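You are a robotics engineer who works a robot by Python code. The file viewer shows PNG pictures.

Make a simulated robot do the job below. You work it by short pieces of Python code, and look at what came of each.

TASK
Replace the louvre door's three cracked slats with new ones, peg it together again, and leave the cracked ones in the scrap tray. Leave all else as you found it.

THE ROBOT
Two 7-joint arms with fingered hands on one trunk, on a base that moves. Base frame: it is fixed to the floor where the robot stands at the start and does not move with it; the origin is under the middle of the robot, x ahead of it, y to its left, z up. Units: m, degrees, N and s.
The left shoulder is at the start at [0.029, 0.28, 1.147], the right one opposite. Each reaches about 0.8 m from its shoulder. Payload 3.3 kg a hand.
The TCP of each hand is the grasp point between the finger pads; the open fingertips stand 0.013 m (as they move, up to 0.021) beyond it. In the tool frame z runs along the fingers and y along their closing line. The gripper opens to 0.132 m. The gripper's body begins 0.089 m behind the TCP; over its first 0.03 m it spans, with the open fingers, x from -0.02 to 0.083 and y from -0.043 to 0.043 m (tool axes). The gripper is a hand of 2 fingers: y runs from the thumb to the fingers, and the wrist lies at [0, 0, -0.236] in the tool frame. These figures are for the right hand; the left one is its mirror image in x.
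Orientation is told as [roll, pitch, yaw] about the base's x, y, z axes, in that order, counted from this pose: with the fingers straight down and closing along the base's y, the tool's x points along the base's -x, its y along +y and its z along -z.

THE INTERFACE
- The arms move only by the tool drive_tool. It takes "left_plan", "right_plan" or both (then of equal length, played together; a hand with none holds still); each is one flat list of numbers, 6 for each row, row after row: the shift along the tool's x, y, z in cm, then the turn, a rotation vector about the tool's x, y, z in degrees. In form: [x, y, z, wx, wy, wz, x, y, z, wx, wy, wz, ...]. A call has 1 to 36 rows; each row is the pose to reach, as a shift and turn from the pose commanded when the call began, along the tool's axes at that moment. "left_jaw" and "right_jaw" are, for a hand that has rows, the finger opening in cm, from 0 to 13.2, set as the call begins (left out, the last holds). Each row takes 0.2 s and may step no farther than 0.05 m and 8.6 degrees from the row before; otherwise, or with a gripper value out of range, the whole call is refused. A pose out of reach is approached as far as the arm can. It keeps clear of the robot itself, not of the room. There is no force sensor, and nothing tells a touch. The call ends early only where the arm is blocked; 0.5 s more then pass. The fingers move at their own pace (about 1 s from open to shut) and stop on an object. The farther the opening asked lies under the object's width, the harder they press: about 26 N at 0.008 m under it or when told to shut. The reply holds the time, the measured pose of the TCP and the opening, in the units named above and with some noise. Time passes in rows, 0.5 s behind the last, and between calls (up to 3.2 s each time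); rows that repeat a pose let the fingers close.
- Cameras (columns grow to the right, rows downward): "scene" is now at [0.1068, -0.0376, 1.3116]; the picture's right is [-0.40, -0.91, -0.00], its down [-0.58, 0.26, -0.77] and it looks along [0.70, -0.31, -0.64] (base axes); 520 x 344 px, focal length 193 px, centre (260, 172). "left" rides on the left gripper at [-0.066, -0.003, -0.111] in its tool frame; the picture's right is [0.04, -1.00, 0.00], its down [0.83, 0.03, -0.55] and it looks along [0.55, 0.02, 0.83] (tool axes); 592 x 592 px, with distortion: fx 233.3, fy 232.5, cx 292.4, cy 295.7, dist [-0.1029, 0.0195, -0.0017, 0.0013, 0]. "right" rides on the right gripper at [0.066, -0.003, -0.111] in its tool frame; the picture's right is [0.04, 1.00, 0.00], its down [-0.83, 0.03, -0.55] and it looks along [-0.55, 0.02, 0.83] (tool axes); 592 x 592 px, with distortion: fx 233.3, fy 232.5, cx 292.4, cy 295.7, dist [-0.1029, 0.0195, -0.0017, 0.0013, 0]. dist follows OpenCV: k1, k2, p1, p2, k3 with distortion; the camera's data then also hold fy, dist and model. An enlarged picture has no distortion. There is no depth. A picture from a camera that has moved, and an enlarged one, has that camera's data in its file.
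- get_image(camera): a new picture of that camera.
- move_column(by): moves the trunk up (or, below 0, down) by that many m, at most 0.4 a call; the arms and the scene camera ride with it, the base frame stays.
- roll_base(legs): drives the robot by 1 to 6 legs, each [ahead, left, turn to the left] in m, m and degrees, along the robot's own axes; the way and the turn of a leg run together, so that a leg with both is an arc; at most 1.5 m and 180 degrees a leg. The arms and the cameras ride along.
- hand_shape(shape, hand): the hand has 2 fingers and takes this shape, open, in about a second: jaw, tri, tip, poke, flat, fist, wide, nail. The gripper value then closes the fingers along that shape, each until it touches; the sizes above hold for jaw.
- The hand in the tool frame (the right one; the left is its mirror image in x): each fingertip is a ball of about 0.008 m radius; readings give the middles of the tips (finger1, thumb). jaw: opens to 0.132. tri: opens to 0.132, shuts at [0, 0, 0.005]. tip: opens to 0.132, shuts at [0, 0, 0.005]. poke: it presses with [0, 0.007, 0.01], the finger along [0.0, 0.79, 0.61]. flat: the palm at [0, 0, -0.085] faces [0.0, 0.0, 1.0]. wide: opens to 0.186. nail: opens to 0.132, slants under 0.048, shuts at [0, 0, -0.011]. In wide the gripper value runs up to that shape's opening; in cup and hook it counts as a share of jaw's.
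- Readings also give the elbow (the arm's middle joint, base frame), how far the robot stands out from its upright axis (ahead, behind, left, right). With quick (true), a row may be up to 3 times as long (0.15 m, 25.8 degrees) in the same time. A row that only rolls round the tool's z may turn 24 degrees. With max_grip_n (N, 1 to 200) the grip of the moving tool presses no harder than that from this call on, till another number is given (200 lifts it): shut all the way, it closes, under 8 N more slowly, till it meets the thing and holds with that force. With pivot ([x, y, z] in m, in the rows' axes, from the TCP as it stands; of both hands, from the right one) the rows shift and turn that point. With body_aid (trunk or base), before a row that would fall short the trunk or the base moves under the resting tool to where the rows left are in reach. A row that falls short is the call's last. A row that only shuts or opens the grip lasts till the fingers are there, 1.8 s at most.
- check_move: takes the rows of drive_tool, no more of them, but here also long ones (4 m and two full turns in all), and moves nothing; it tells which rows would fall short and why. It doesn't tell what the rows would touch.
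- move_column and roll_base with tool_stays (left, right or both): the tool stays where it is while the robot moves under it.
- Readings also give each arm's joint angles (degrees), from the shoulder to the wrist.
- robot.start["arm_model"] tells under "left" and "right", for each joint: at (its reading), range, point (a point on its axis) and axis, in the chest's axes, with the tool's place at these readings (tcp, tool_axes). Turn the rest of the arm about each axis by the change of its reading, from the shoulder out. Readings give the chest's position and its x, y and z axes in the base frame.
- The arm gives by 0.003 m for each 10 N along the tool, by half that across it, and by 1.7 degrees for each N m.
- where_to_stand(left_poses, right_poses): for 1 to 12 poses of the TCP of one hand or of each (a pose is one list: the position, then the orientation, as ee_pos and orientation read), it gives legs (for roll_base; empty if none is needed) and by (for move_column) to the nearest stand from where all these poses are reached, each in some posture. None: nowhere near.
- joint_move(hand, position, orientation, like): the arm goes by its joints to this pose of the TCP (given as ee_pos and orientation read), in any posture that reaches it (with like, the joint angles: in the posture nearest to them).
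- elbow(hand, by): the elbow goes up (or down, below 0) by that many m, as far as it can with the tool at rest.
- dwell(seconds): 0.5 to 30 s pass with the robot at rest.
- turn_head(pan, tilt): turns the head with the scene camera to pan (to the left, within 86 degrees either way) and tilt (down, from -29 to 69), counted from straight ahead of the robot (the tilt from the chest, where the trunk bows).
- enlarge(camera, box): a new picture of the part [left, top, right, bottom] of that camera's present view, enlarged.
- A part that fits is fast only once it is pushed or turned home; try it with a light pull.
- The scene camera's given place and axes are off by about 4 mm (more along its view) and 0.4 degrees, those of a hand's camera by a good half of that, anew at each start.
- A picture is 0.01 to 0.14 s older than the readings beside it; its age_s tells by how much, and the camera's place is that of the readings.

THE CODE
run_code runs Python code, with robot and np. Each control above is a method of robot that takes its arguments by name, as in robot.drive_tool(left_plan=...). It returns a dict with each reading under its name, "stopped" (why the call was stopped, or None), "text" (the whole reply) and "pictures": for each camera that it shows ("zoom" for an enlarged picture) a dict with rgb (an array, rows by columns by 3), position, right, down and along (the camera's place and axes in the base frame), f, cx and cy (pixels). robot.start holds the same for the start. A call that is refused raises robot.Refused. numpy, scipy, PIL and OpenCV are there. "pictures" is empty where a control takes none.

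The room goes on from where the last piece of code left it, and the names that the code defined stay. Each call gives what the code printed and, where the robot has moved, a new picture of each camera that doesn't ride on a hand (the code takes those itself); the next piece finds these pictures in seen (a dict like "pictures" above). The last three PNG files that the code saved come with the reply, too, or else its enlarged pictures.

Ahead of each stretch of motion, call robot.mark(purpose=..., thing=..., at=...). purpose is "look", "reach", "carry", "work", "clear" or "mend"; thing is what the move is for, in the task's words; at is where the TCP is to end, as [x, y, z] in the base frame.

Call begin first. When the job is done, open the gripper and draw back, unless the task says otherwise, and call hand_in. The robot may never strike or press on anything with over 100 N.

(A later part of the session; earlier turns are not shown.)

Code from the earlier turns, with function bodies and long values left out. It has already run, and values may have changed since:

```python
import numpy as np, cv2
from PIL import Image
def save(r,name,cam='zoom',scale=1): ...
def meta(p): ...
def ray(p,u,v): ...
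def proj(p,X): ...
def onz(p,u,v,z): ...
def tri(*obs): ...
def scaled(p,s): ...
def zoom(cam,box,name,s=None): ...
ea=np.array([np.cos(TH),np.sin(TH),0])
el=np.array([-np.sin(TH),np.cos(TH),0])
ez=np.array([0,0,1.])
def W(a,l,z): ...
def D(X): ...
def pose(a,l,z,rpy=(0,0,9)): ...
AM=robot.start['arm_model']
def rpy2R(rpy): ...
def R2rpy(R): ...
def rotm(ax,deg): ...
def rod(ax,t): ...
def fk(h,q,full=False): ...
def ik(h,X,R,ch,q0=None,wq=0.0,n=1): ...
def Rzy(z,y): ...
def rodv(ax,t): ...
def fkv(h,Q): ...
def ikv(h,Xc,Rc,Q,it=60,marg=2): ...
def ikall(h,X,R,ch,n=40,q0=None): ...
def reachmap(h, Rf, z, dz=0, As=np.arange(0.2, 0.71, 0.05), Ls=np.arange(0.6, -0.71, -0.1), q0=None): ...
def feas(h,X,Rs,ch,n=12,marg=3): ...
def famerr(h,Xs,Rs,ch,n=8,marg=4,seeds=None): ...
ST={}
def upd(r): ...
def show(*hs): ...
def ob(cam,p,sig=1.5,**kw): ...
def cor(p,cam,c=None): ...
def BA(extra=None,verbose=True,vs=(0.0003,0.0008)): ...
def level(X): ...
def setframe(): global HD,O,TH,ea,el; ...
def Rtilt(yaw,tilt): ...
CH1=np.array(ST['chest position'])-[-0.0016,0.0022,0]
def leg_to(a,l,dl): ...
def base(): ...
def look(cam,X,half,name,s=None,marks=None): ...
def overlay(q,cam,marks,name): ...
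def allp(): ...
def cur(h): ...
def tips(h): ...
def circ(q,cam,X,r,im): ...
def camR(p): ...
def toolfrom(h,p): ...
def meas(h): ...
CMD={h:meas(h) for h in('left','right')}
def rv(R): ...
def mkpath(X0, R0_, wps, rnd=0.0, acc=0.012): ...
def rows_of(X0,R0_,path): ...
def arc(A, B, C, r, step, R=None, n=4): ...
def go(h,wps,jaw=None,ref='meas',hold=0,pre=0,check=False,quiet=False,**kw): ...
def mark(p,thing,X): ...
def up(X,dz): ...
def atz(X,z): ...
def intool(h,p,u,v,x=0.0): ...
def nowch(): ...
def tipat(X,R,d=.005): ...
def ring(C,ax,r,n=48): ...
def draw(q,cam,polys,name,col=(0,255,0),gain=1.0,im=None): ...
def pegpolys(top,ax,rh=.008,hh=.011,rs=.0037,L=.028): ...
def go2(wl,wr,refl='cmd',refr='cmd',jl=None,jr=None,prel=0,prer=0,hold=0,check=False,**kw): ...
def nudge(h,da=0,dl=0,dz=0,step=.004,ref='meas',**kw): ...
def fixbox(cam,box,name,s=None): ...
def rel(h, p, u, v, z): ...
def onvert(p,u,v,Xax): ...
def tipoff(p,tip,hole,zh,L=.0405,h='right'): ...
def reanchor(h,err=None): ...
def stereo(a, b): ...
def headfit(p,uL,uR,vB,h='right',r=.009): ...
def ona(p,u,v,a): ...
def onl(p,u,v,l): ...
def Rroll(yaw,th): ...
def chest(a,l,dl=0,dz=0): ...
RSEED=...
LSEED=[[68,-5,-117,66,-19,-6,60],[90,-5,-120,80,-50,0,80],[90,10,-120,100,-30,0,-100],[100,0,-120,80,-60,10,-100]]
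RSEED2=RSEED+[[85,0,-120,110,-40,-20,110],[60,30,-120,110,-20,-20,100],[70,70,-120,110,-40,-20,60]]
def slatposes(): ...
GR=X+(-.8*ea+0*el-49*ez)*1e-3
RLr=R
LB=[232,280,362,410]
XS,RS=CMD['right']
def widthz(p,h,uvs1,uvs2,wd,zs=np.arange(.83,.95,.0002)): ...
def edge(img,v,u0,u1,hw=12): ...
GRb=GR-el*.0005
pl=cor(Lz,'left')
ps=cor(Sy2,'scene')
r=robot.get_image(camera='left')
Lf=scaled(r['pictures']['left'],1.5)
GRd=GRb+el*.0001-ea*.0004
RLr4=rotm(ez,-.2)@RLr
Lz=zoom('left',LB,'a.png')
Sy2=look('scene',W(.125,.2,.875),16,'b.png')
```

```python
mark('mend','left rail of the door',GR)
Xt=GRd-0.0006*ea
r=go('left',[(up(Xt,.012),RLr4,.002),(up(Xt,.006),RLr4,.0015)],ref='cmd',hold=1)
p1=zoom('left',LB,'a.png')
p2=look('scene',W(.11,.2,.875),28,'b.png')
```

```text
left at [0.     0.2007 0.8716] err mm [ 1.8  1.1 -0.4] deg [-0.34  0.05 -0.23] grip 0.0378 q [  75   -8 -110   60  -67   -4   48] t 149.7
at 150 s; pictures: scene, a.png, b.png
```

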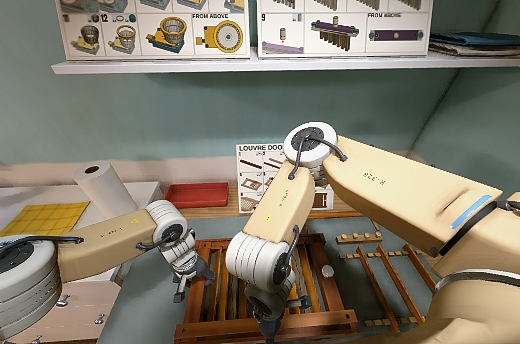

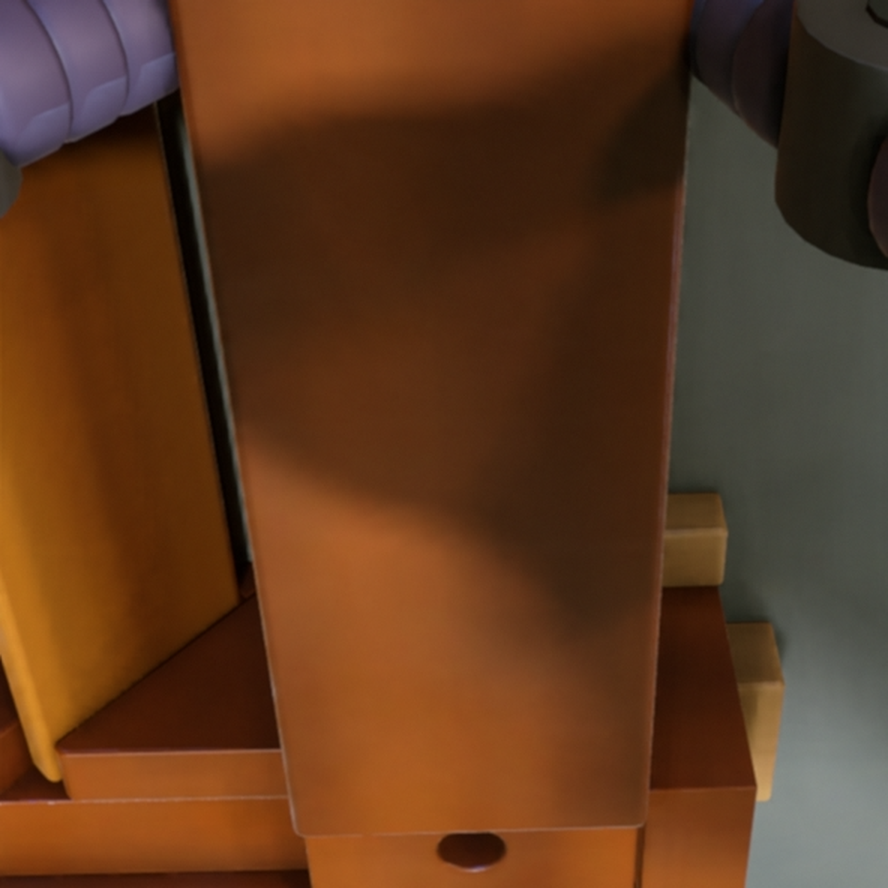

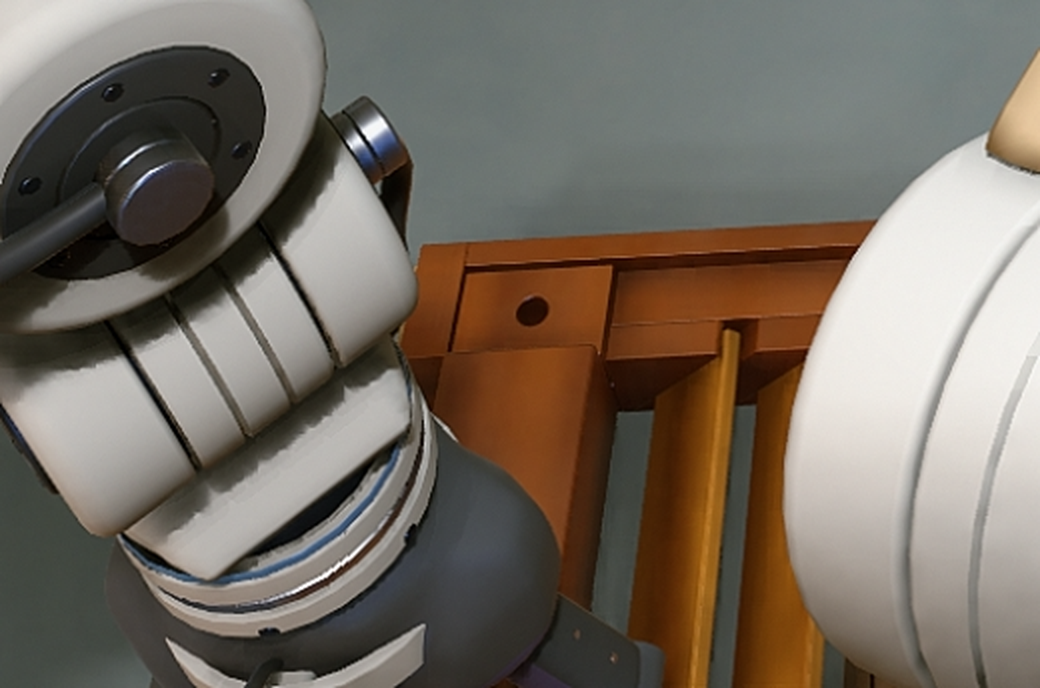

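```python
r=go('left',[(up(Xt,.002),RLr4,.002),(up(GRd,-.001),RLr4,.0015)],ref='cmd',hold=1)
p1=zoom('left',LB,'a.png')
p2=look('scene',W(.11,.2,.875),28,'b.png')
p3=look('scene',W(-.12,.2,.875),28,'c.png')
```

```text
left at [-0.002   0.2004  0.8662] err mm [-0.8  0.8  1.2] deg [-0.11 -0.   -0.16] grip 0.0378 q [  74   -8 -110   58  -66   -4   47] t 151.1
at 151 s; pictures: scene, a.png, b.png, c.png
```

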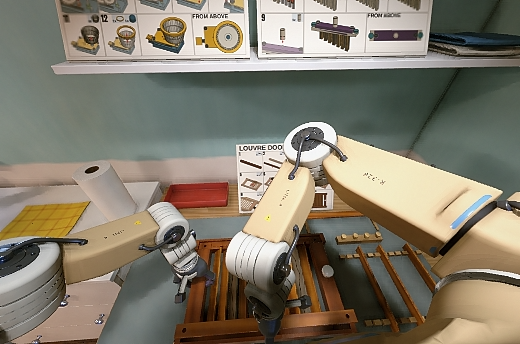

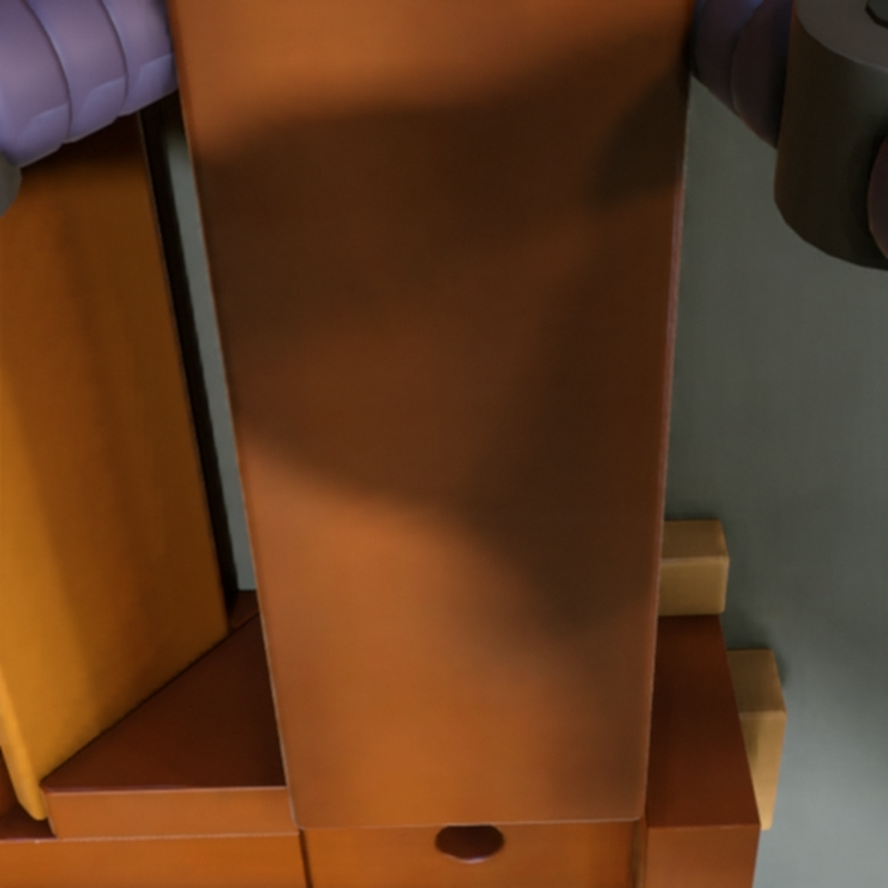

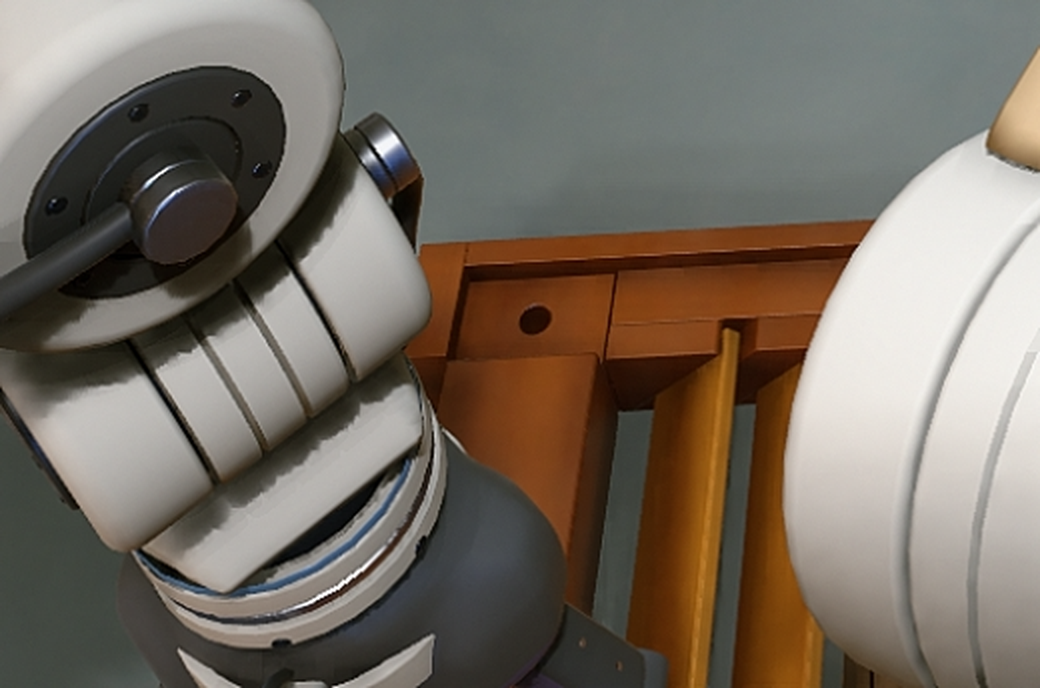

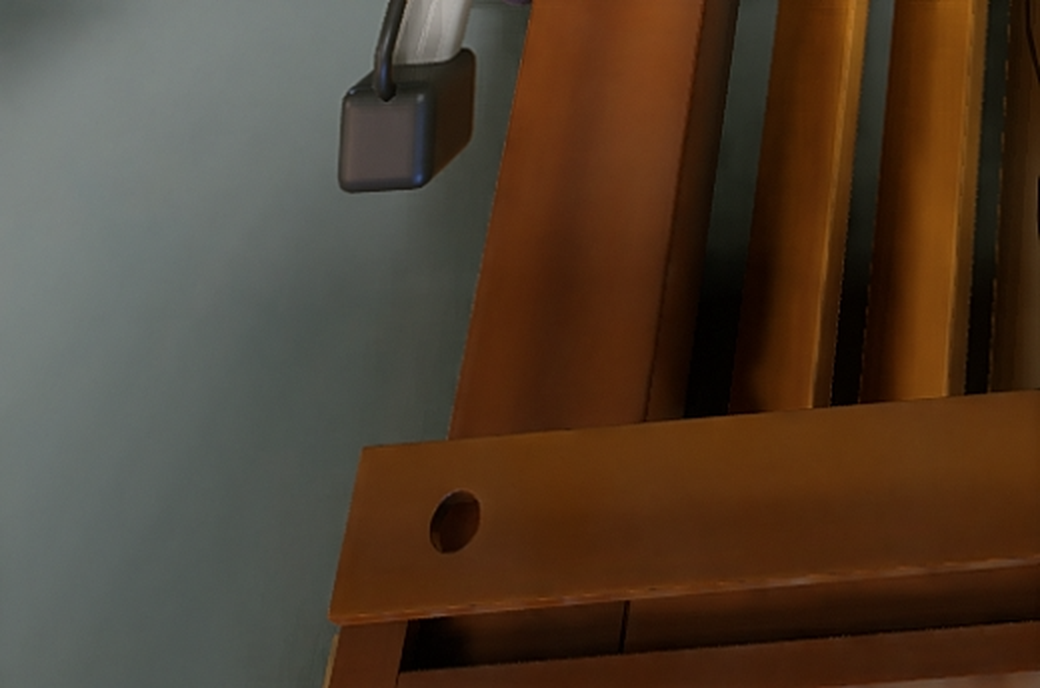

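```python
PBn=W(.196,-.33,.8485)
Xl,Rl=CMD['left']; Xr,Rr=CMD['right']
XLH=W(-.10,.29,1.0)
wl=[(up(Xl,.01),Rl,.01)]+arc(up(Xl,.01),atz(Xl,.97),XLH,.05,.03,Rl)+[(XLH,Rl,.03)]
A=W(-.11,-.14,.945); B=W(.196,-.33,.945)
wr=arc(Xr,A,B,.06,.035,RS)+arc(A,B,up(PBn,.03),.04,.03,RS)+[(up(PBn,.03),RS,.015)]
r=go2(wl,wr,prel=3,check=True)
print(ST.keys())
print({k:v for k,v in ST.items() if 'stand' in k or 'out' in k})
```

```text
21 every row is in reach
left fingertips at the last pose, as now bent (base frame): [[0.575, 0.011, 0.996], [0.568, 0.063, 0.995]]
right fingertips at the last pose, as now bent (base frame): [[0.932, -0.54, 0.873], [0.969, -0.535, 0.874]]
dict_keys(['stopped', 'clock', 'left_ee_pos', 'left_orientation', 'left_grip_width', 'left_shape', 'left_fingertips', 'left_joint angles', 'left_elbow', 'right_ee_pos', 'right_orientation', 'right_grip_width', 'right_shape', 'right_fingertips', 'right_joint angles', 'right_elbow', 'trunk travel left (down, up)', 'robot x, y, heading', 'stands out', 'chest position', 'chest axes', 'head pan, tilt', 'arm_model', "right joints allow a turn about the tool's z of", "left joints allow a turn about the tool's z of"])
{'stands out': [0.433, 0.308, 0.339, 0.34], "right joints allow a turn about the tool's z of": [120.0, -230.0], "left joints allow a turn about the tool's z of": [130.0, -170.0]}
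at 151 s; pictures: scene
```

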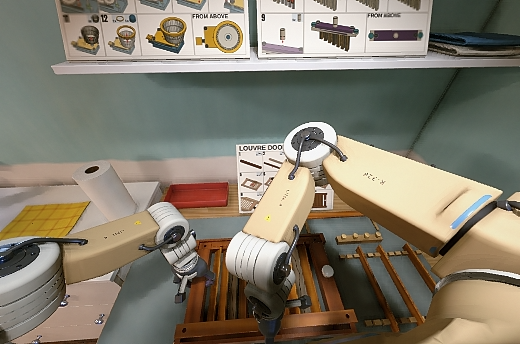

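```python
mark('carry','near cover strip',PBn)
r=go2(wl,wr,jl=5.6,prel=3,hold=1)
p=robot.get_image(camera='right')['pictures']['right']; Image.fromarray(p['rgb']).resize((888,888)).save('a.png')
p2=look('scene',W(.2,-.33,.86),50,'b.png')
p3=look('scene',W(0,.12,.86),60,'c.png')
```

```text
left at [-0.0011  0.2     0.8999] err mm [  98.9  -90.  -100.1] deg [ 0.01 -0.15 -0.16] grip 0.0559 q [  78   -6 -107   66  -71   -5   51] t 153.1
right at [-0.0924 -0.1367  0.9399] err mm [-288.4  193.3   61.4] deg [-0.35  0.11  0.26] grip 0.0213 q [ 101   12 -146  144  -44  -32   43] t 153.1
at 153 s; pictures: scene, a.png, b.png, c.png
```

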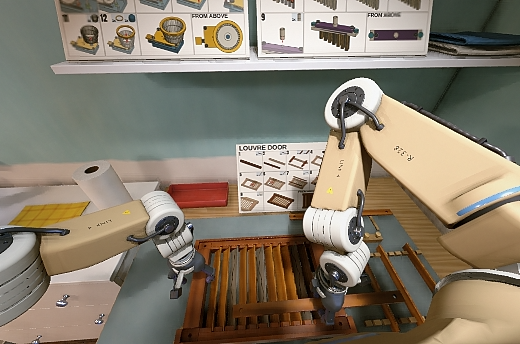

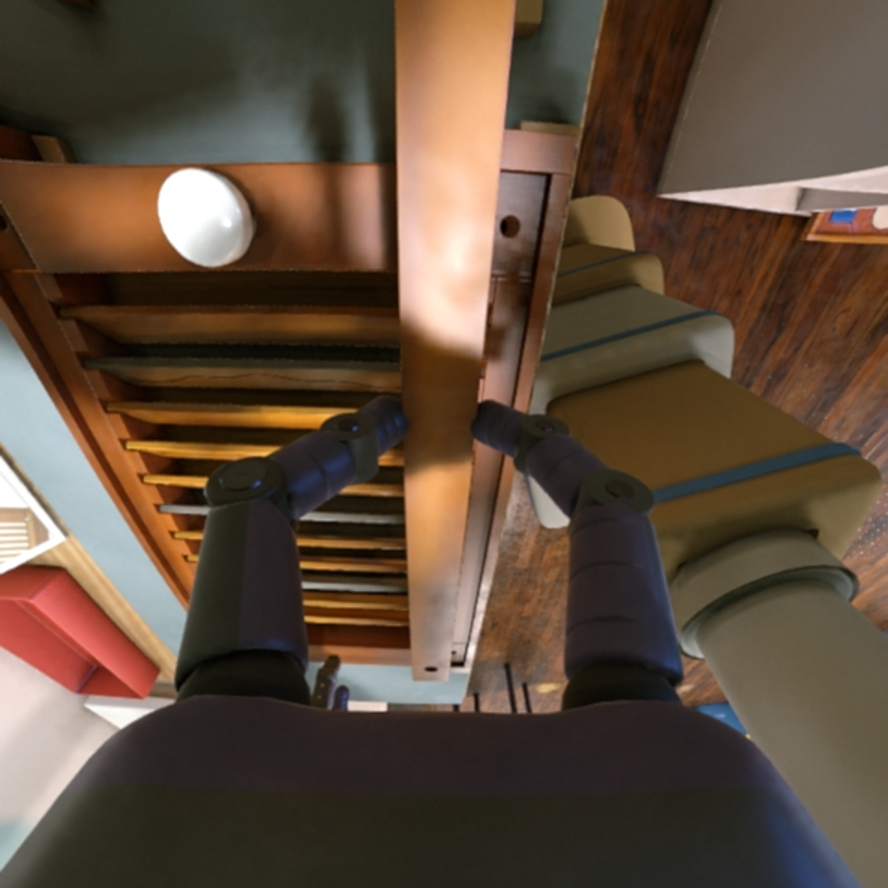

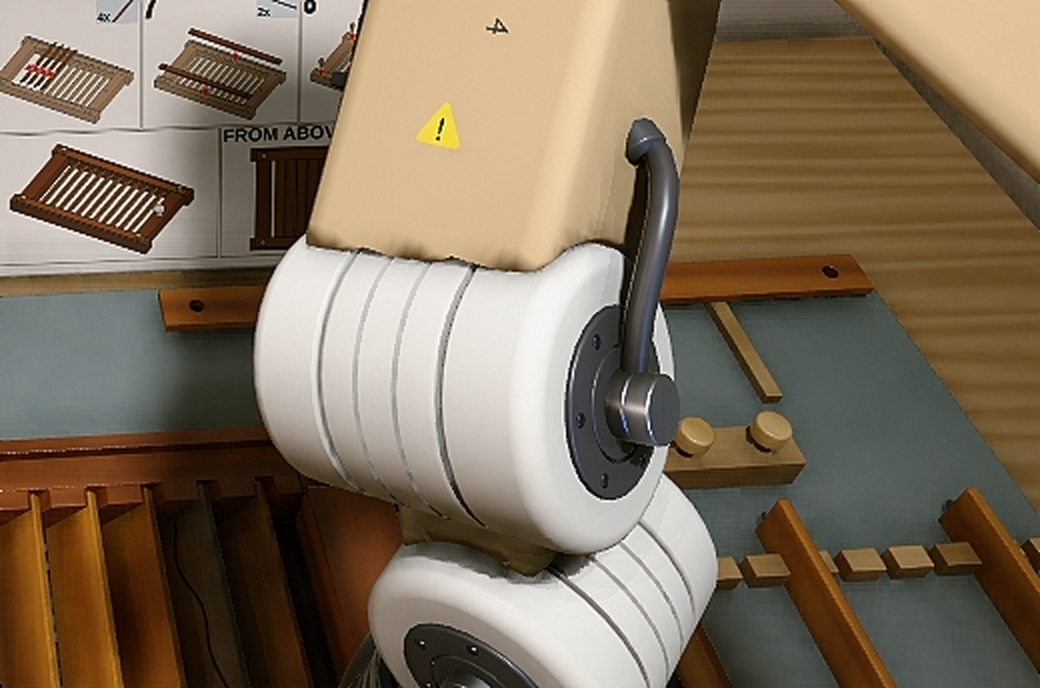

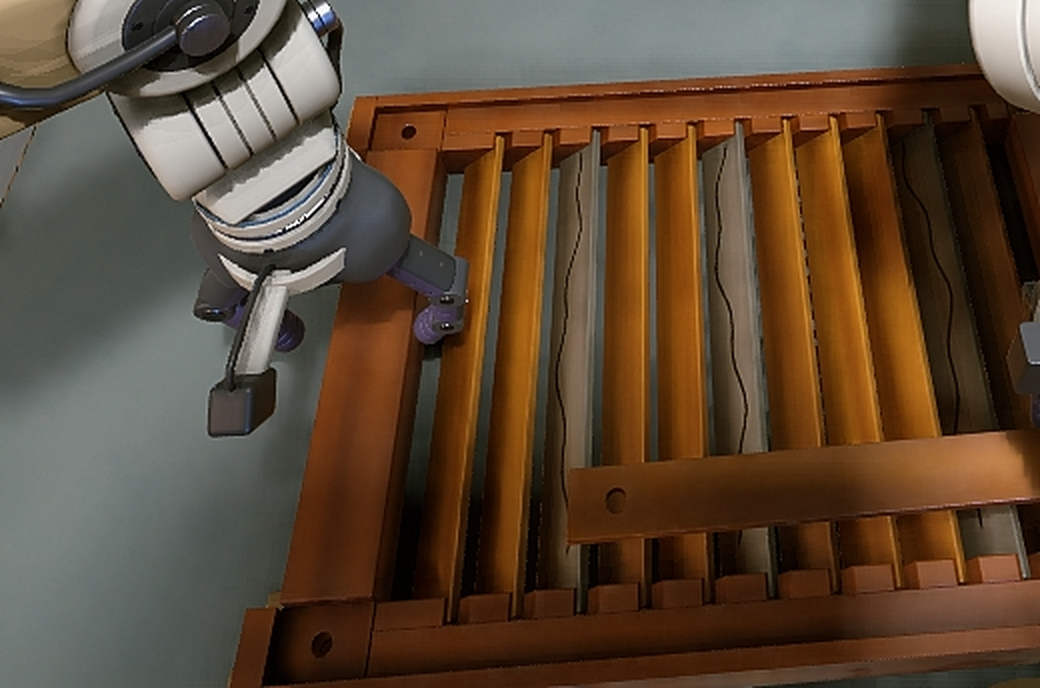

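```python
print(r['text'][:900])
for h in ('left','right'): CMD[h]=meas(h)
Xl,_=CMD['left']; Xr,_=CMD['right']
wl=arc(Xl,atz(Xl,.97),XLH,.05,.03,Rl)+[(XLH,Rl,.03)]
A=W(.05,-.17,.945); B=W(.196,-.33,.945)
wr=[(W(-.05,-.14,.945),RS,.03)]+arc(W(-.05,-.14,.945),A,B,.06,.035,RS)+arc(A,B,up(PBn,.03),.04,.03,RS)+[(up(PBn,.03),RS,.015)]
r=go2(wl,wr,check=True)
```

```text
clock: 153.1
left_ee_pos: [0.6816, -0.0394, 0.9]
left_orientation: [-0.1, 0.2, -172.6]
left_grip_width: 0.0559
left_shape: jaw
left_fingertips: [[-0.0002, 0.0363, 0.0043], [0.0003, -0.0373, 0.0053]]
left_joint angles: [78.2, -6.0, -106.6, 65.6, -71.0, -5.0, 51.4]
left_elbow: [0.5285, 0.0762, 1.2747]
right_ee_pos: [0.6384, -0.3858, 0.9391]
right_orientation: [0.3, 0.3, 98.0]
right_grip_width: 0.0213
right_shape: jaw
right_fingertips: [[0.0001, 0.0191, 0.005], [-0.0006, -0.0186, 0.0041]]
right_joint angles: [100.9, 11.6, -146.0, 144.3, -43.7, -32.4, 43.4]
right_elbow: [0.7985, -0.3984, 1.3773]
right hand out of reach, approached as far as the arm can: row 6 (row 6: joint 3, 4 at its end (1 is at the shoulder); short by 0.012 m and 0.0 degrees)
left joints allow a turn about the tool's z of: [160.0, -130.0]
right joints allow a turn about the tool's z of: [130.0, -210.0]
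trunk travel left (
17 every row is in reach
left fingertips at the last pose, as now bent (base frame): [[0.577, 0.0, 0.997], [0.567, 0.072, 0.997]]
right fingertips at the last pose, as now bent (base frame): [[0.93, -0.54, 0.874], [0.967, -0.535, 0.875]]
at 153 s; pictures: scene
```

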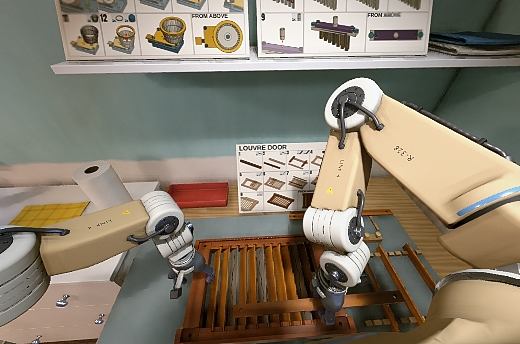

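```python
A0=W(-.04,-.14,.938); A=W(.07,-.17,.938); B=W(.196,-.33,.938)
wr=[(A0,RS,.03)]+arc(A0,A,B,.06,.035,RS)+arc(A,B,up(PBn,.03),.04,.03,RS)+[(up(PBn,.03),RS,.015)]
mark('carry','near cover strip',PBn)
r=go2(wl,wr,hold=1)
print([l for l in r['text'].split('\n') if 'reach' in l or 'short' in l])
p=robot.get_image(camera='right')['pictures']['right']; Image.fromarray(p['rgb']).resize((888,888)).save('a.png')
p2=look('scene',W(.2,-.33,.86),50,'b.png')
p3=look('scene',W(0,.0,.86),60,'c.png')
```

```text
left at [-0.0999  0.2903  1.0044] err mm [0.1 0.3 4.4] deg [-0.03 -0.04 -0.21] grip 0.0558 q [ 101   20 -112  117  -69    0   74] t 157.4
right at [ 0.1937 -0.3305  0.8803] err mm [-2.3 -0.5  1.8] deg [ 0.24 -0.17 -0.18] grip 0.0213 q [  85   55 -126   69  -50   10  -50] t 157.4
[]
at 157 s; pictures: scene, a.png, b.png, c.png
```

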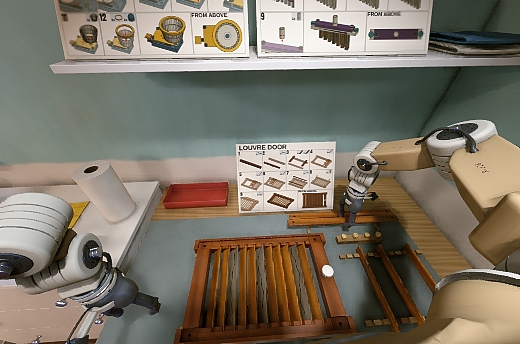

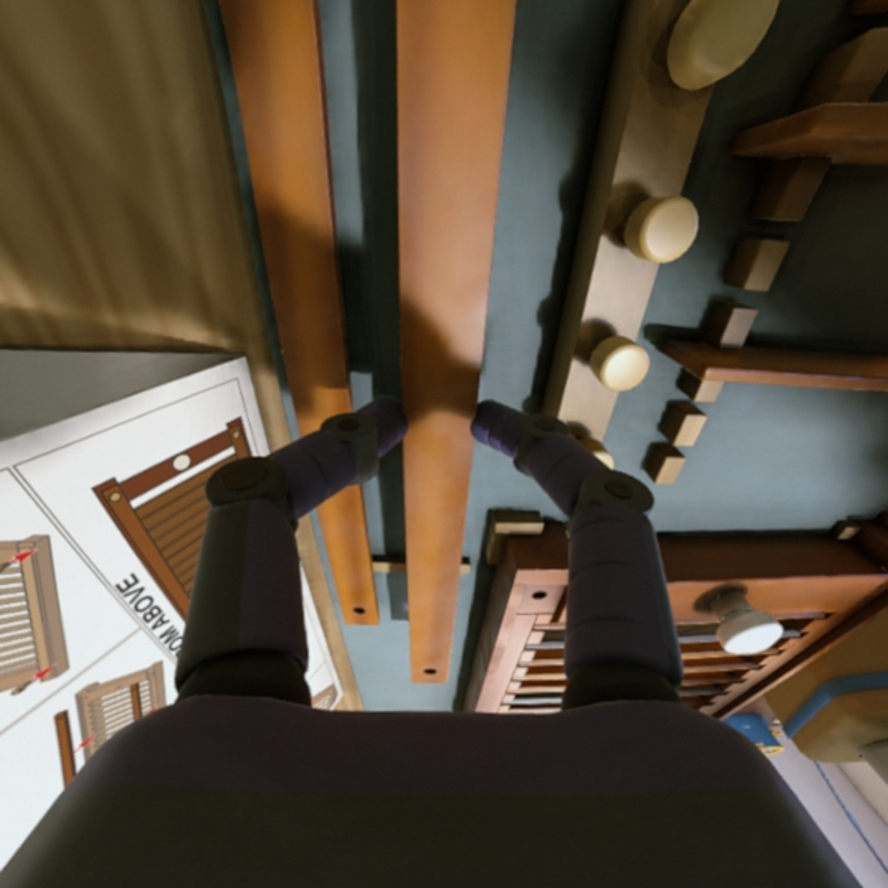

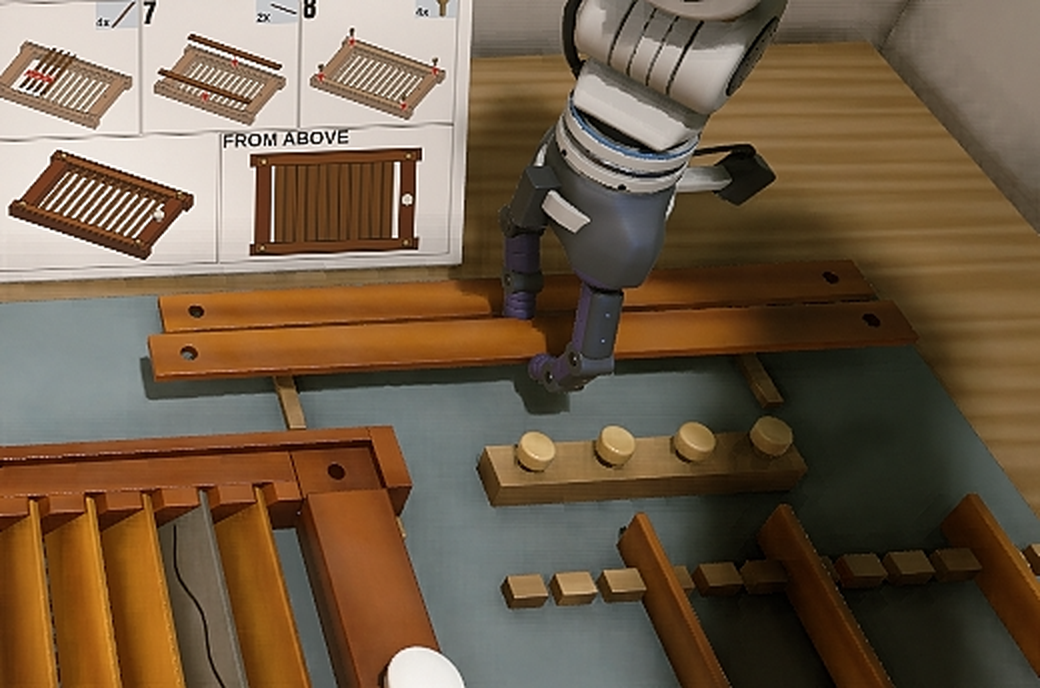

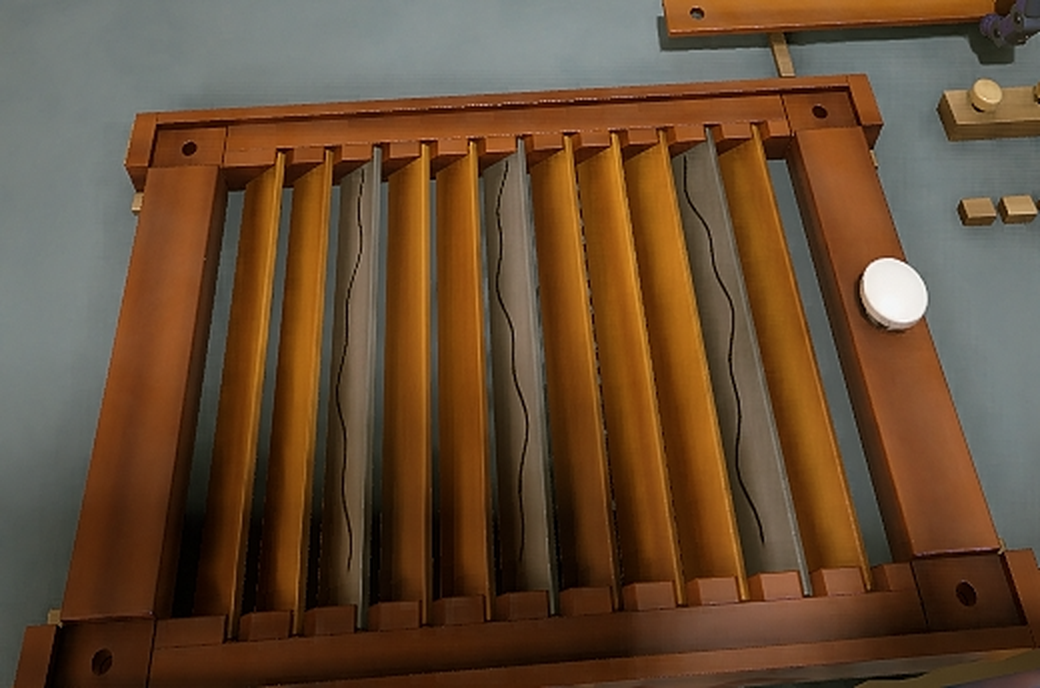

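```python
r=go('right',[(up(PBn,.008),RS,.012),(PBn,RS,.004)],ref='cmd',hold=1)
pNS=robot.get_image(camera='right')['pictures']['right']; Image.fromarray(pNS['rgb']).resize((888,888)).save('a.png')
p2=look('scene',W(.2,-.33,.86),45,'b.png')
```

```text
right at [ 0.192  -0.3305  0.8481] err mm [-4.  -0.5 -0.4] deg [ 0.09 -0.03 -0.31] grip 0.0213 q [  79   52 -126   64  -46   12  -50] t 158.7
at 159 s; pictures: scene, a.png, b.png
```

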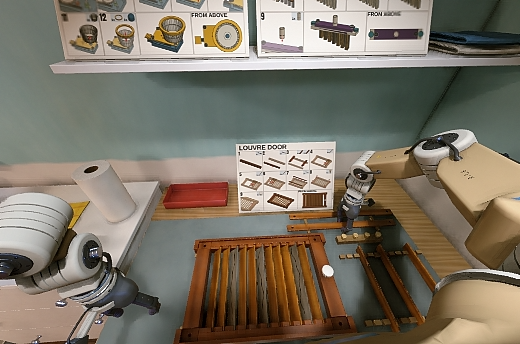

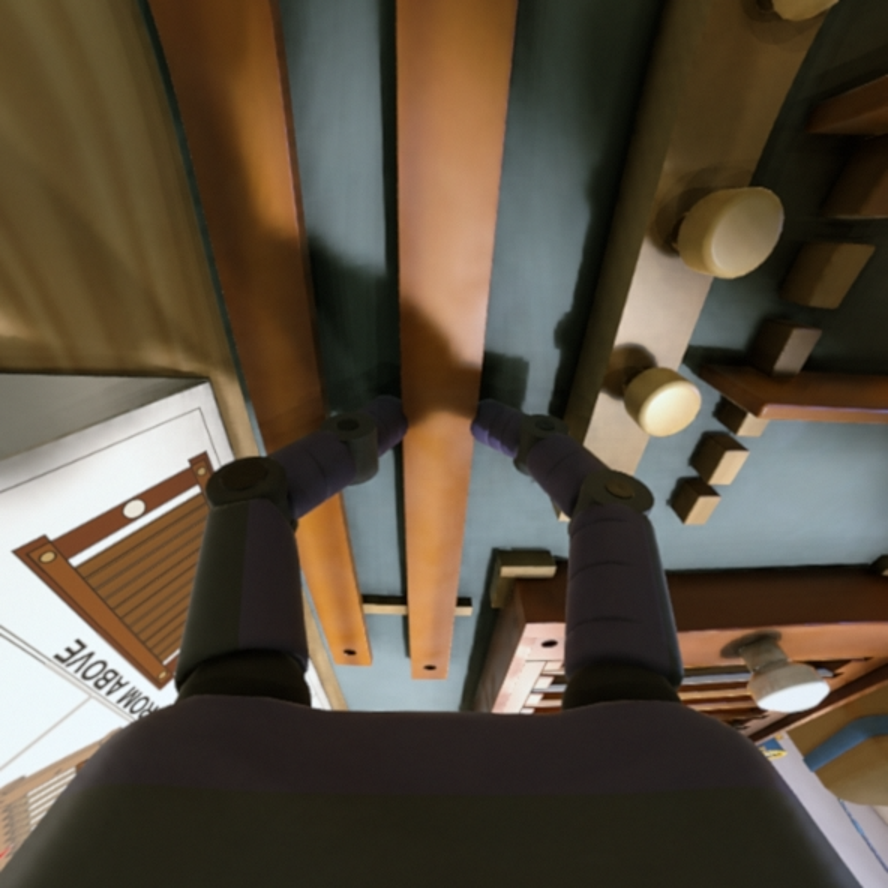

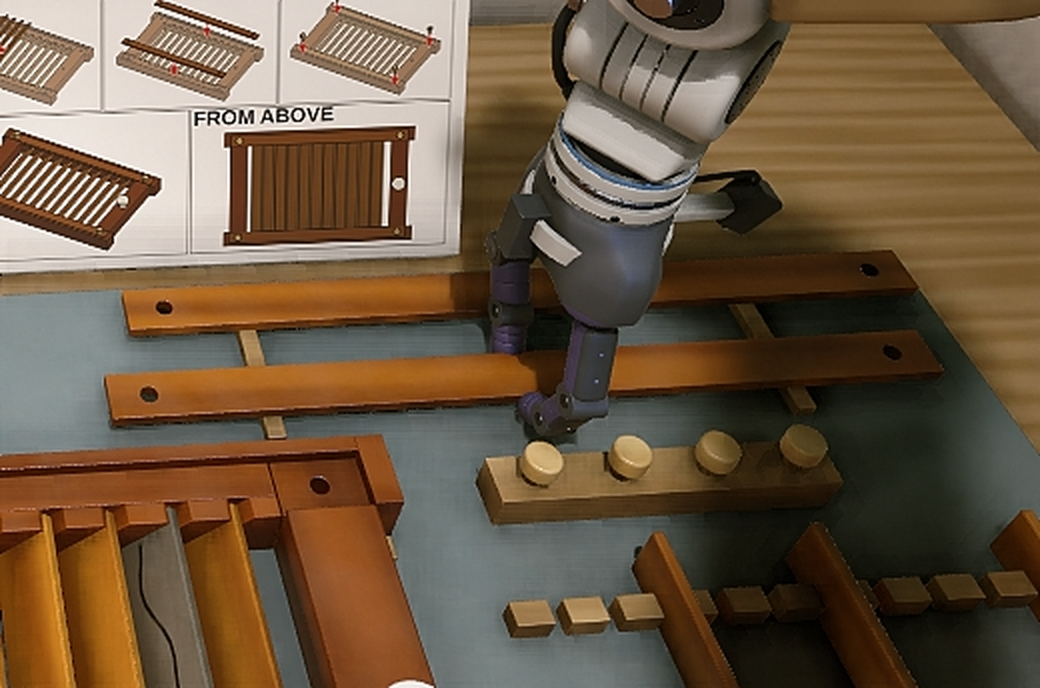

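```python
print(RSEED,RSEED2,LSEED)
pz=zoom('right',[120,240,460,470],'a.png',s=1.5)
print(pz['rgb'].shape)
print(ST['right_fingertips'])
```

```text
[[100, -10, -110, 60, -75, 15, 20], [115, 50, -130, 80, -70, 15, -20], [85, 0, -120, 110, -70, -20, 30], [85, 70, -120, 60, -50, 15, -60], [90, 10, -100, 30, -70, 0, 0], [80, 30, -120, 130, -60, -20, 30]] [[100, -10, -110, 60, -75, 15, 20], [115, 50, -130, 80, -70, 15, -20], [85, 0, -120, 110, -70, -20, 30], [85, 70, -120, 60, -50, 15, -60], [90, 10, -100, 30, -70, 0, 0], [80, 30, -120, 130, -60, -20, 30], [85, 0, -120, 110, -40, -20, 110], [60, 30, -120, 110, -20, -20, 100], [70, 70, -120, 110, -40, -20, 60]] [[68, -5, -117, 66, -19, -6, 60], [90, -5, -120, 80, -50, 0, 80], [90, 10, -120, 100, -30, 0, -100], [100, 0, -120, 80, -60, 10, -100]]
(888, 888, 3)
[[0.0001, 0.0191, 0.005], [-0.0006, -0.0186, 0.0041]]
at 159 s; pictures: a.png
```

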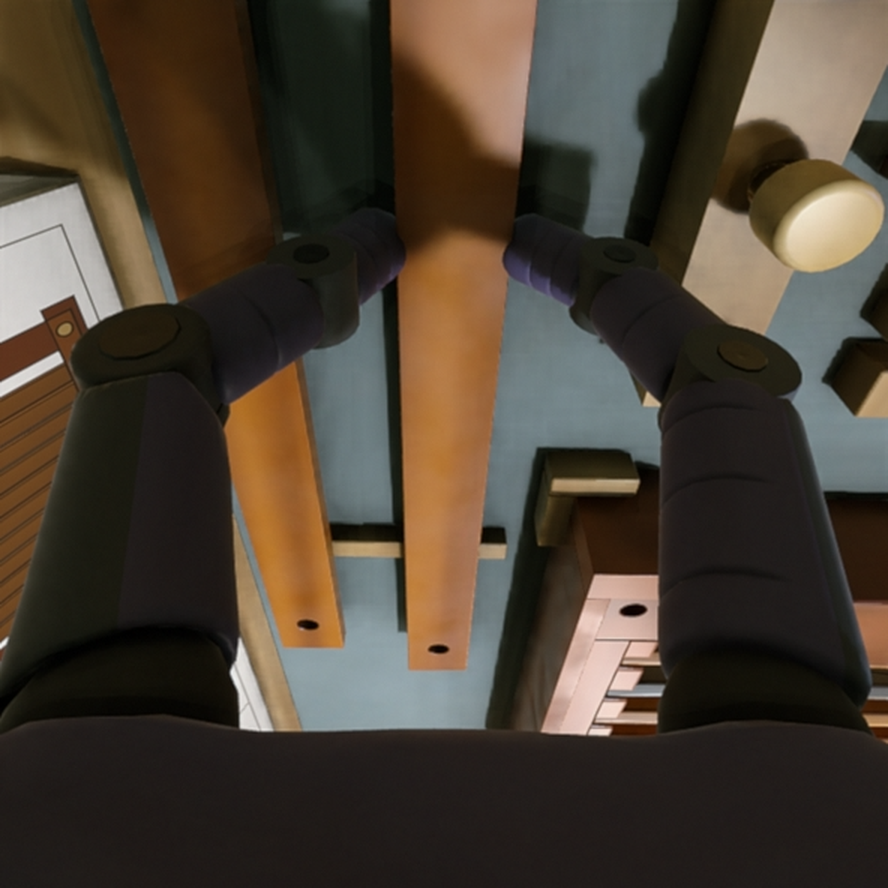

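```python
for n,(u,v),x in [('thDIP',(311,253),.0115),('thPIP',(140,332),.0125),('fDIP',(619,254),.0095),('fPIP',(742,354),.0105),
                  ('thDIP l',(268,255),.011),('thDIP r',(355,255),.011),('fDIP l',(582,254),.009),('fDIP r',(657,258),.009),
                  ('thPIP l',(72,358),.012),('thPIP r',(208,325),.012),('fPIP l',(682,350),.01),('fPIP r',(801,378),.01),
                  ('th tip top',(375,209),0),('th tip bot',(392,280),0),('f tip top',(530,215),0),('f tip bot',(515,280),0)]:
    print(n,intool('right',pz,u,v,x).round(1))
g=(np.clip((pz['rgb']/255.)**0.5,0,1)*255).astype(np.uint8)
Image.fromarray(g[150:450,220:720]).resize((1500,900),Image.LANCZOS).save('a.png')
q=look('left',meas('right')[0],25,'b.png')
```

```text
thDIP [ 11.5 -25.9 -20.3]
thPIP [ 12.5 -45.  -45.8]
fDIP [  9.5  34.3 -13.1]
fPIP [ 10.5  45.2 -44.2]
thDIP l [ 11.  -33.8 -20.7]
thDIP r [ 11.  -17.8 -19.6]
fDIP l [  9.   26.9 -12.8]
fDIP r [  9.   42.1 -13.3]
thPIP l [ 12.  -51.8 -51.2]
thPIP r [ 12.  -36.3 -43.1]
fPIP l [ 10.   36.4 -43.1]
fPIP r [ 10.   52.3 -48.7]
th tip top [  0.  -19.4  22.3]
th tip bot [  0.  -11.9 -11.2]
f tip top [ 0.  21.6 22.2]
f tip bot [ 0.  14.6 -9.5]
at 159 s; pictures: a.png, b.png
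```

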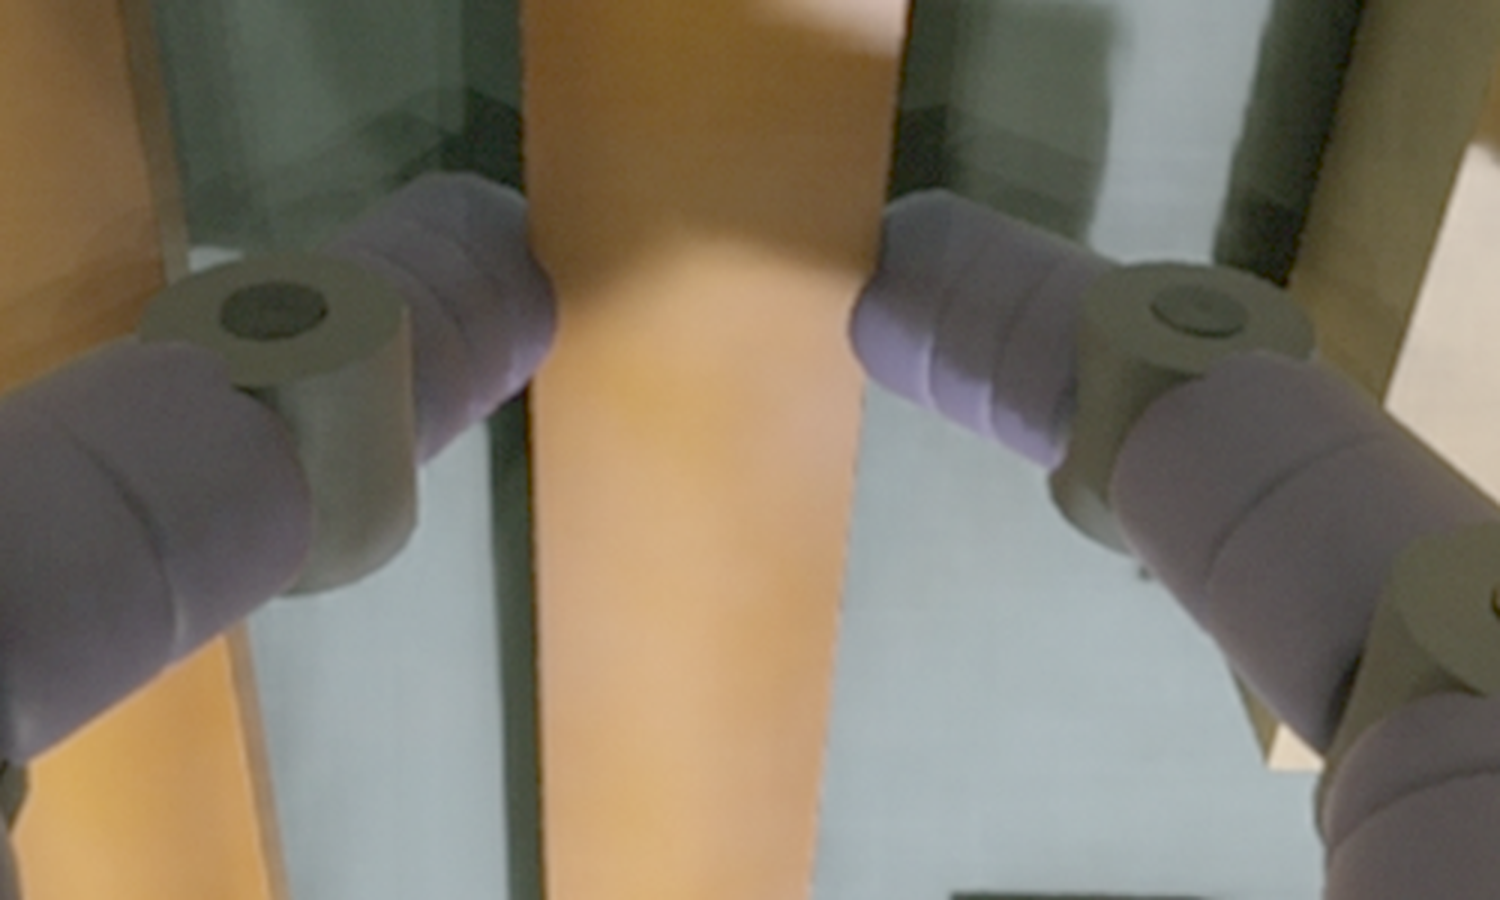

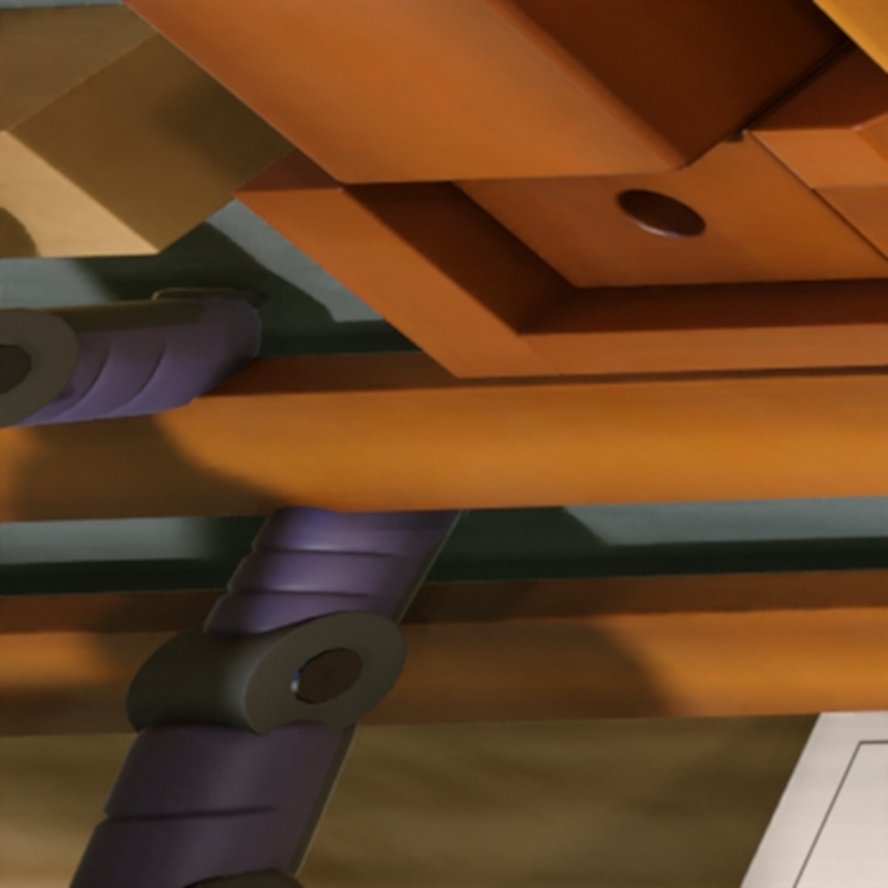

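```python
print(CH1, ST['chest position'], ST['trunk travel left (down, up)'], ST['robot x, y, heading'], base())
print(np.array(AM['right']['range']))
SL=[-0.125,-0.0055,0.085]
def slotposes(ls):
    Xs=[];Rs=[]
    for l in ls:
        Xs+= [W(0,l,.862),W(0,l-.035,.90)]; Rs+=[Rroll(0,22),Rroll(0,35)]
    return Xs,Rs
res=[]
for l in (0.021,0.1,0.16,0.22,0.28):
  for dl in (10,20,30):
    for dz in (0,-0.1):
        ch=chest(-.345,l,dl,dz)
        Xs,Rs=slotposes(SL); e,Q=famerr('right',Xs,Rs,ch,seeds=RSEED2)
        out=[]
        for yaw in (90,-90):
          for tl in (25,35,45,55):
            R=rotm(el,-tl)@Rtilt(yaw,0)
            e2,Q2=famerr('right',[W(.40,.272,.87)],[R],ch,seeds=RSEED2); out.append(e2[0])
        print(l,dl,dz,(e*1e3).round(0),(np.array(out)*1e3).round(0))
```

```text
base [-0.34    0.0208] 20.7 [0.3715, -0.2625, 28.6]
[ 0.007  -0.0049  1.3439] [0.3796, -0.261, 1.3418] [-0.624, 0.136] [0.3715, -0.2625, 28.6] None
[[ -66.  170.]
 [ -23.  147.]
 [-147.  147.]
 [   2.  144.]
 [ -84.   84.]
 [-115.  115.]
 [-172.  172.]]
0.021 10 0 [0. 0. 0. 0. 0. 0.] [220. 215. 205. 204. 222. 215. 233. 208.]
0.021 10 -0.1 [0. 0. 0. 0. 0. 0.] [191. 183. 180. 167. 194. 183. 187. 164.]
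0.021 20 0 [0. 0. 0. 0. 0. 0.] [191. 187. 177. 171. 183. 188. 181. 179.]
0.021 20 -0.1 [0. 0. 0. 0. 0. 0.] [163. 151. 153. 147. 151. 159. 156. 130.]
0.021 30 0 [0. 0. 0. 0. 0. 0.] [158. 146. 129. 131. 145. 138. 133. 129.]
0.021 30 -0.1 [2. 0. 0. 6. 0. 0.] [134. 115.  98.  89. 113. 101.  96.  90.]
0.1 10 0 [0. 0. 0. 0. 0. 0.] [192. 197. 180. 166. 193. 195. 191. 185.]
0.1 10 -0.1 [0. 0. 0. 0. 0. 0.] [152. 137. 129. 118. 150. 162. 159. 158.]
0.1 20 0 [0. 0. 0. 0. 0. 0.] [144. 138. 127. 124. 146. 133. 128. 125.]
0.1 20 -0.1 [0. 0. 0. 0. 0. 0.] [125. 112.  90.  83. 111. 101.  90.  84.]
0.1 30 0 [0. 0. 0. 0. 0. 0.] [119.  96.  87.  87. 105.  93.  88.  84.]
0.1 30 -0.1 [0. 0. 0. 4. 0. 4.] [88. 69. 50. 42. 74. 58. 46. 41.]
0.16 10 0 [0. 0. 0. 0. 0. 0.] [157. 147. 142. 135. 155. 152. 142. 138.]
0.16 10 -0.1 [0. 0. 0. 0. 0. 0.] [133. 129. 109. 100. 123. 129. 115. 107.]
0.16 20 0 [0. 0. 0. 0. 0. 0.] [115. 109.  97.  93. 115. 104.  96.  91.]
0.16 20 -0.1 [0. 0. 0. 0. 0. 0.] [102.  77.  58.  48.  84.  68.  55.  48.]
0.16 30 0 [0. 0. 0. 0. 0. 0.] [89. 71. 56. 55. 77. 63. 56. 55.]
0.16 30 -0.1 [0. 0. 1. 0. 0. 7.] [57. 39. 16.  8. 43. 25. 13.  8.]
0.22 10 0 [0. 0. 0. 0. 0. 0.] [137. 114. 108. 104. 129. 121. 108. 104.]
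0.22 10 -0.1 [0. 0. 0. 0. 0. 0.] [102.  92.  68.  59. 100.  81.  68.  58.]
0.22 20 0 [0. 0. 0. 0. 0. 0.] [99. 80. 69. 65. 92. 77. 67. 65.]
0.22 20 -0.1 [0. 0. 0. 0. 0. 0.] [66. 47. 28. 17. 58. 39. 25. 17.]
0.22 30 0 [0. 0. 0. 0. 0. 0.] [62. 43. 27. 27. 51. 36. 27. 26.]
0.22 30 -0.1 [0. 0. 0. 0. 2. 0.] [33. 12.  0.  0. 16.  0.  0.  0.]
0.28 10 0 [0. 0. 0. 0. 0. 0.] [108.  98.  84.  79. 109.  97.  84.  79.]
0.28 10 -0.1 [0. 0. 0. 0. 0. 0.] [78. 65. 44. 32. 79. 56. 41. 31.]
0.28 20 0 [0. 0. 0. 0. 0. 0.] [74. 59. 41. 40. 68. 53. 42. 39.]
0.28 20 -0.1 [0. 0. 0. 0. 0. 0.] [50. 25.  0.  0. 34. 16.  0.  0.]
0.28 30 0 [0. 0. 0. 0. 0. 0.] [39. 20.  2.  1. 28. 12.  2.  1.]
0.28 30 -0.1 [0. 0. 0. 0. 0. 0.] [9. 0. 0. 0. 0. 0. 0. 0.]
at 159 s; pictures: none, as the robot has not moved
```

```python
ps=zoom('scene',[0,150,260,344],'a.png')
pl=robot.get_image(camera='left')['pictures']['left']; pl=scaled(pl,1.5); Image.fromarray(pl['rgb']).save('b.png')
print(ps['rgb'].shape)
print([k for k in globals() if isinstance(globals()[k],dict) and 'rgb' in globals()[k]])
```

```text
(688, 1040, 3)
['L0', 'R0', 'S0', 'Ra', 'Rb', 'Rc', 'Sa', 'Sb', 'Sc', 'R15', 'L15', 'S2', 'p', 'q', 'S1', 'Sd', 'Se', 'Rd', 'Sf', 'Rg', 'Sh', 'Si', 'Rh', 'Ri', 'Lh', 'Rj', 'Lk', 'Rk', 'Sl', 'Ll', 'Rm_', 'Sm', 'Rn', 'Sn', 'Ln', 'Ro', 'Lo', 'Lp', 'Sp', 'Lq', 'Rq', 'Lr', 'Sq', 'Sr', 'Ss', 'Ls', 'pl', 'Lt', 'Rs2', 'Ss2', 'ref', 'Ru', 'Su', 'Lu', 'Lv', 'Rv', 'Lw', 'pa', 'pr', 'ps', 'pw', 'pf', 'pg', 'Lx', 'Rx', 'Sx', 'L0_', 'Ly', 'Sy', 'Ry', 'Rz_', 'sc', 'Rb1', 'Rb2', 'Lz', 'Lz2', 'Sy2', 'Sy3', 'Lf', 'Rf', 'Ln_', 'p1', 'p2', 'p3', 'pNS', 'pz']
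at 159 s; pictures: a.png, b.png
```

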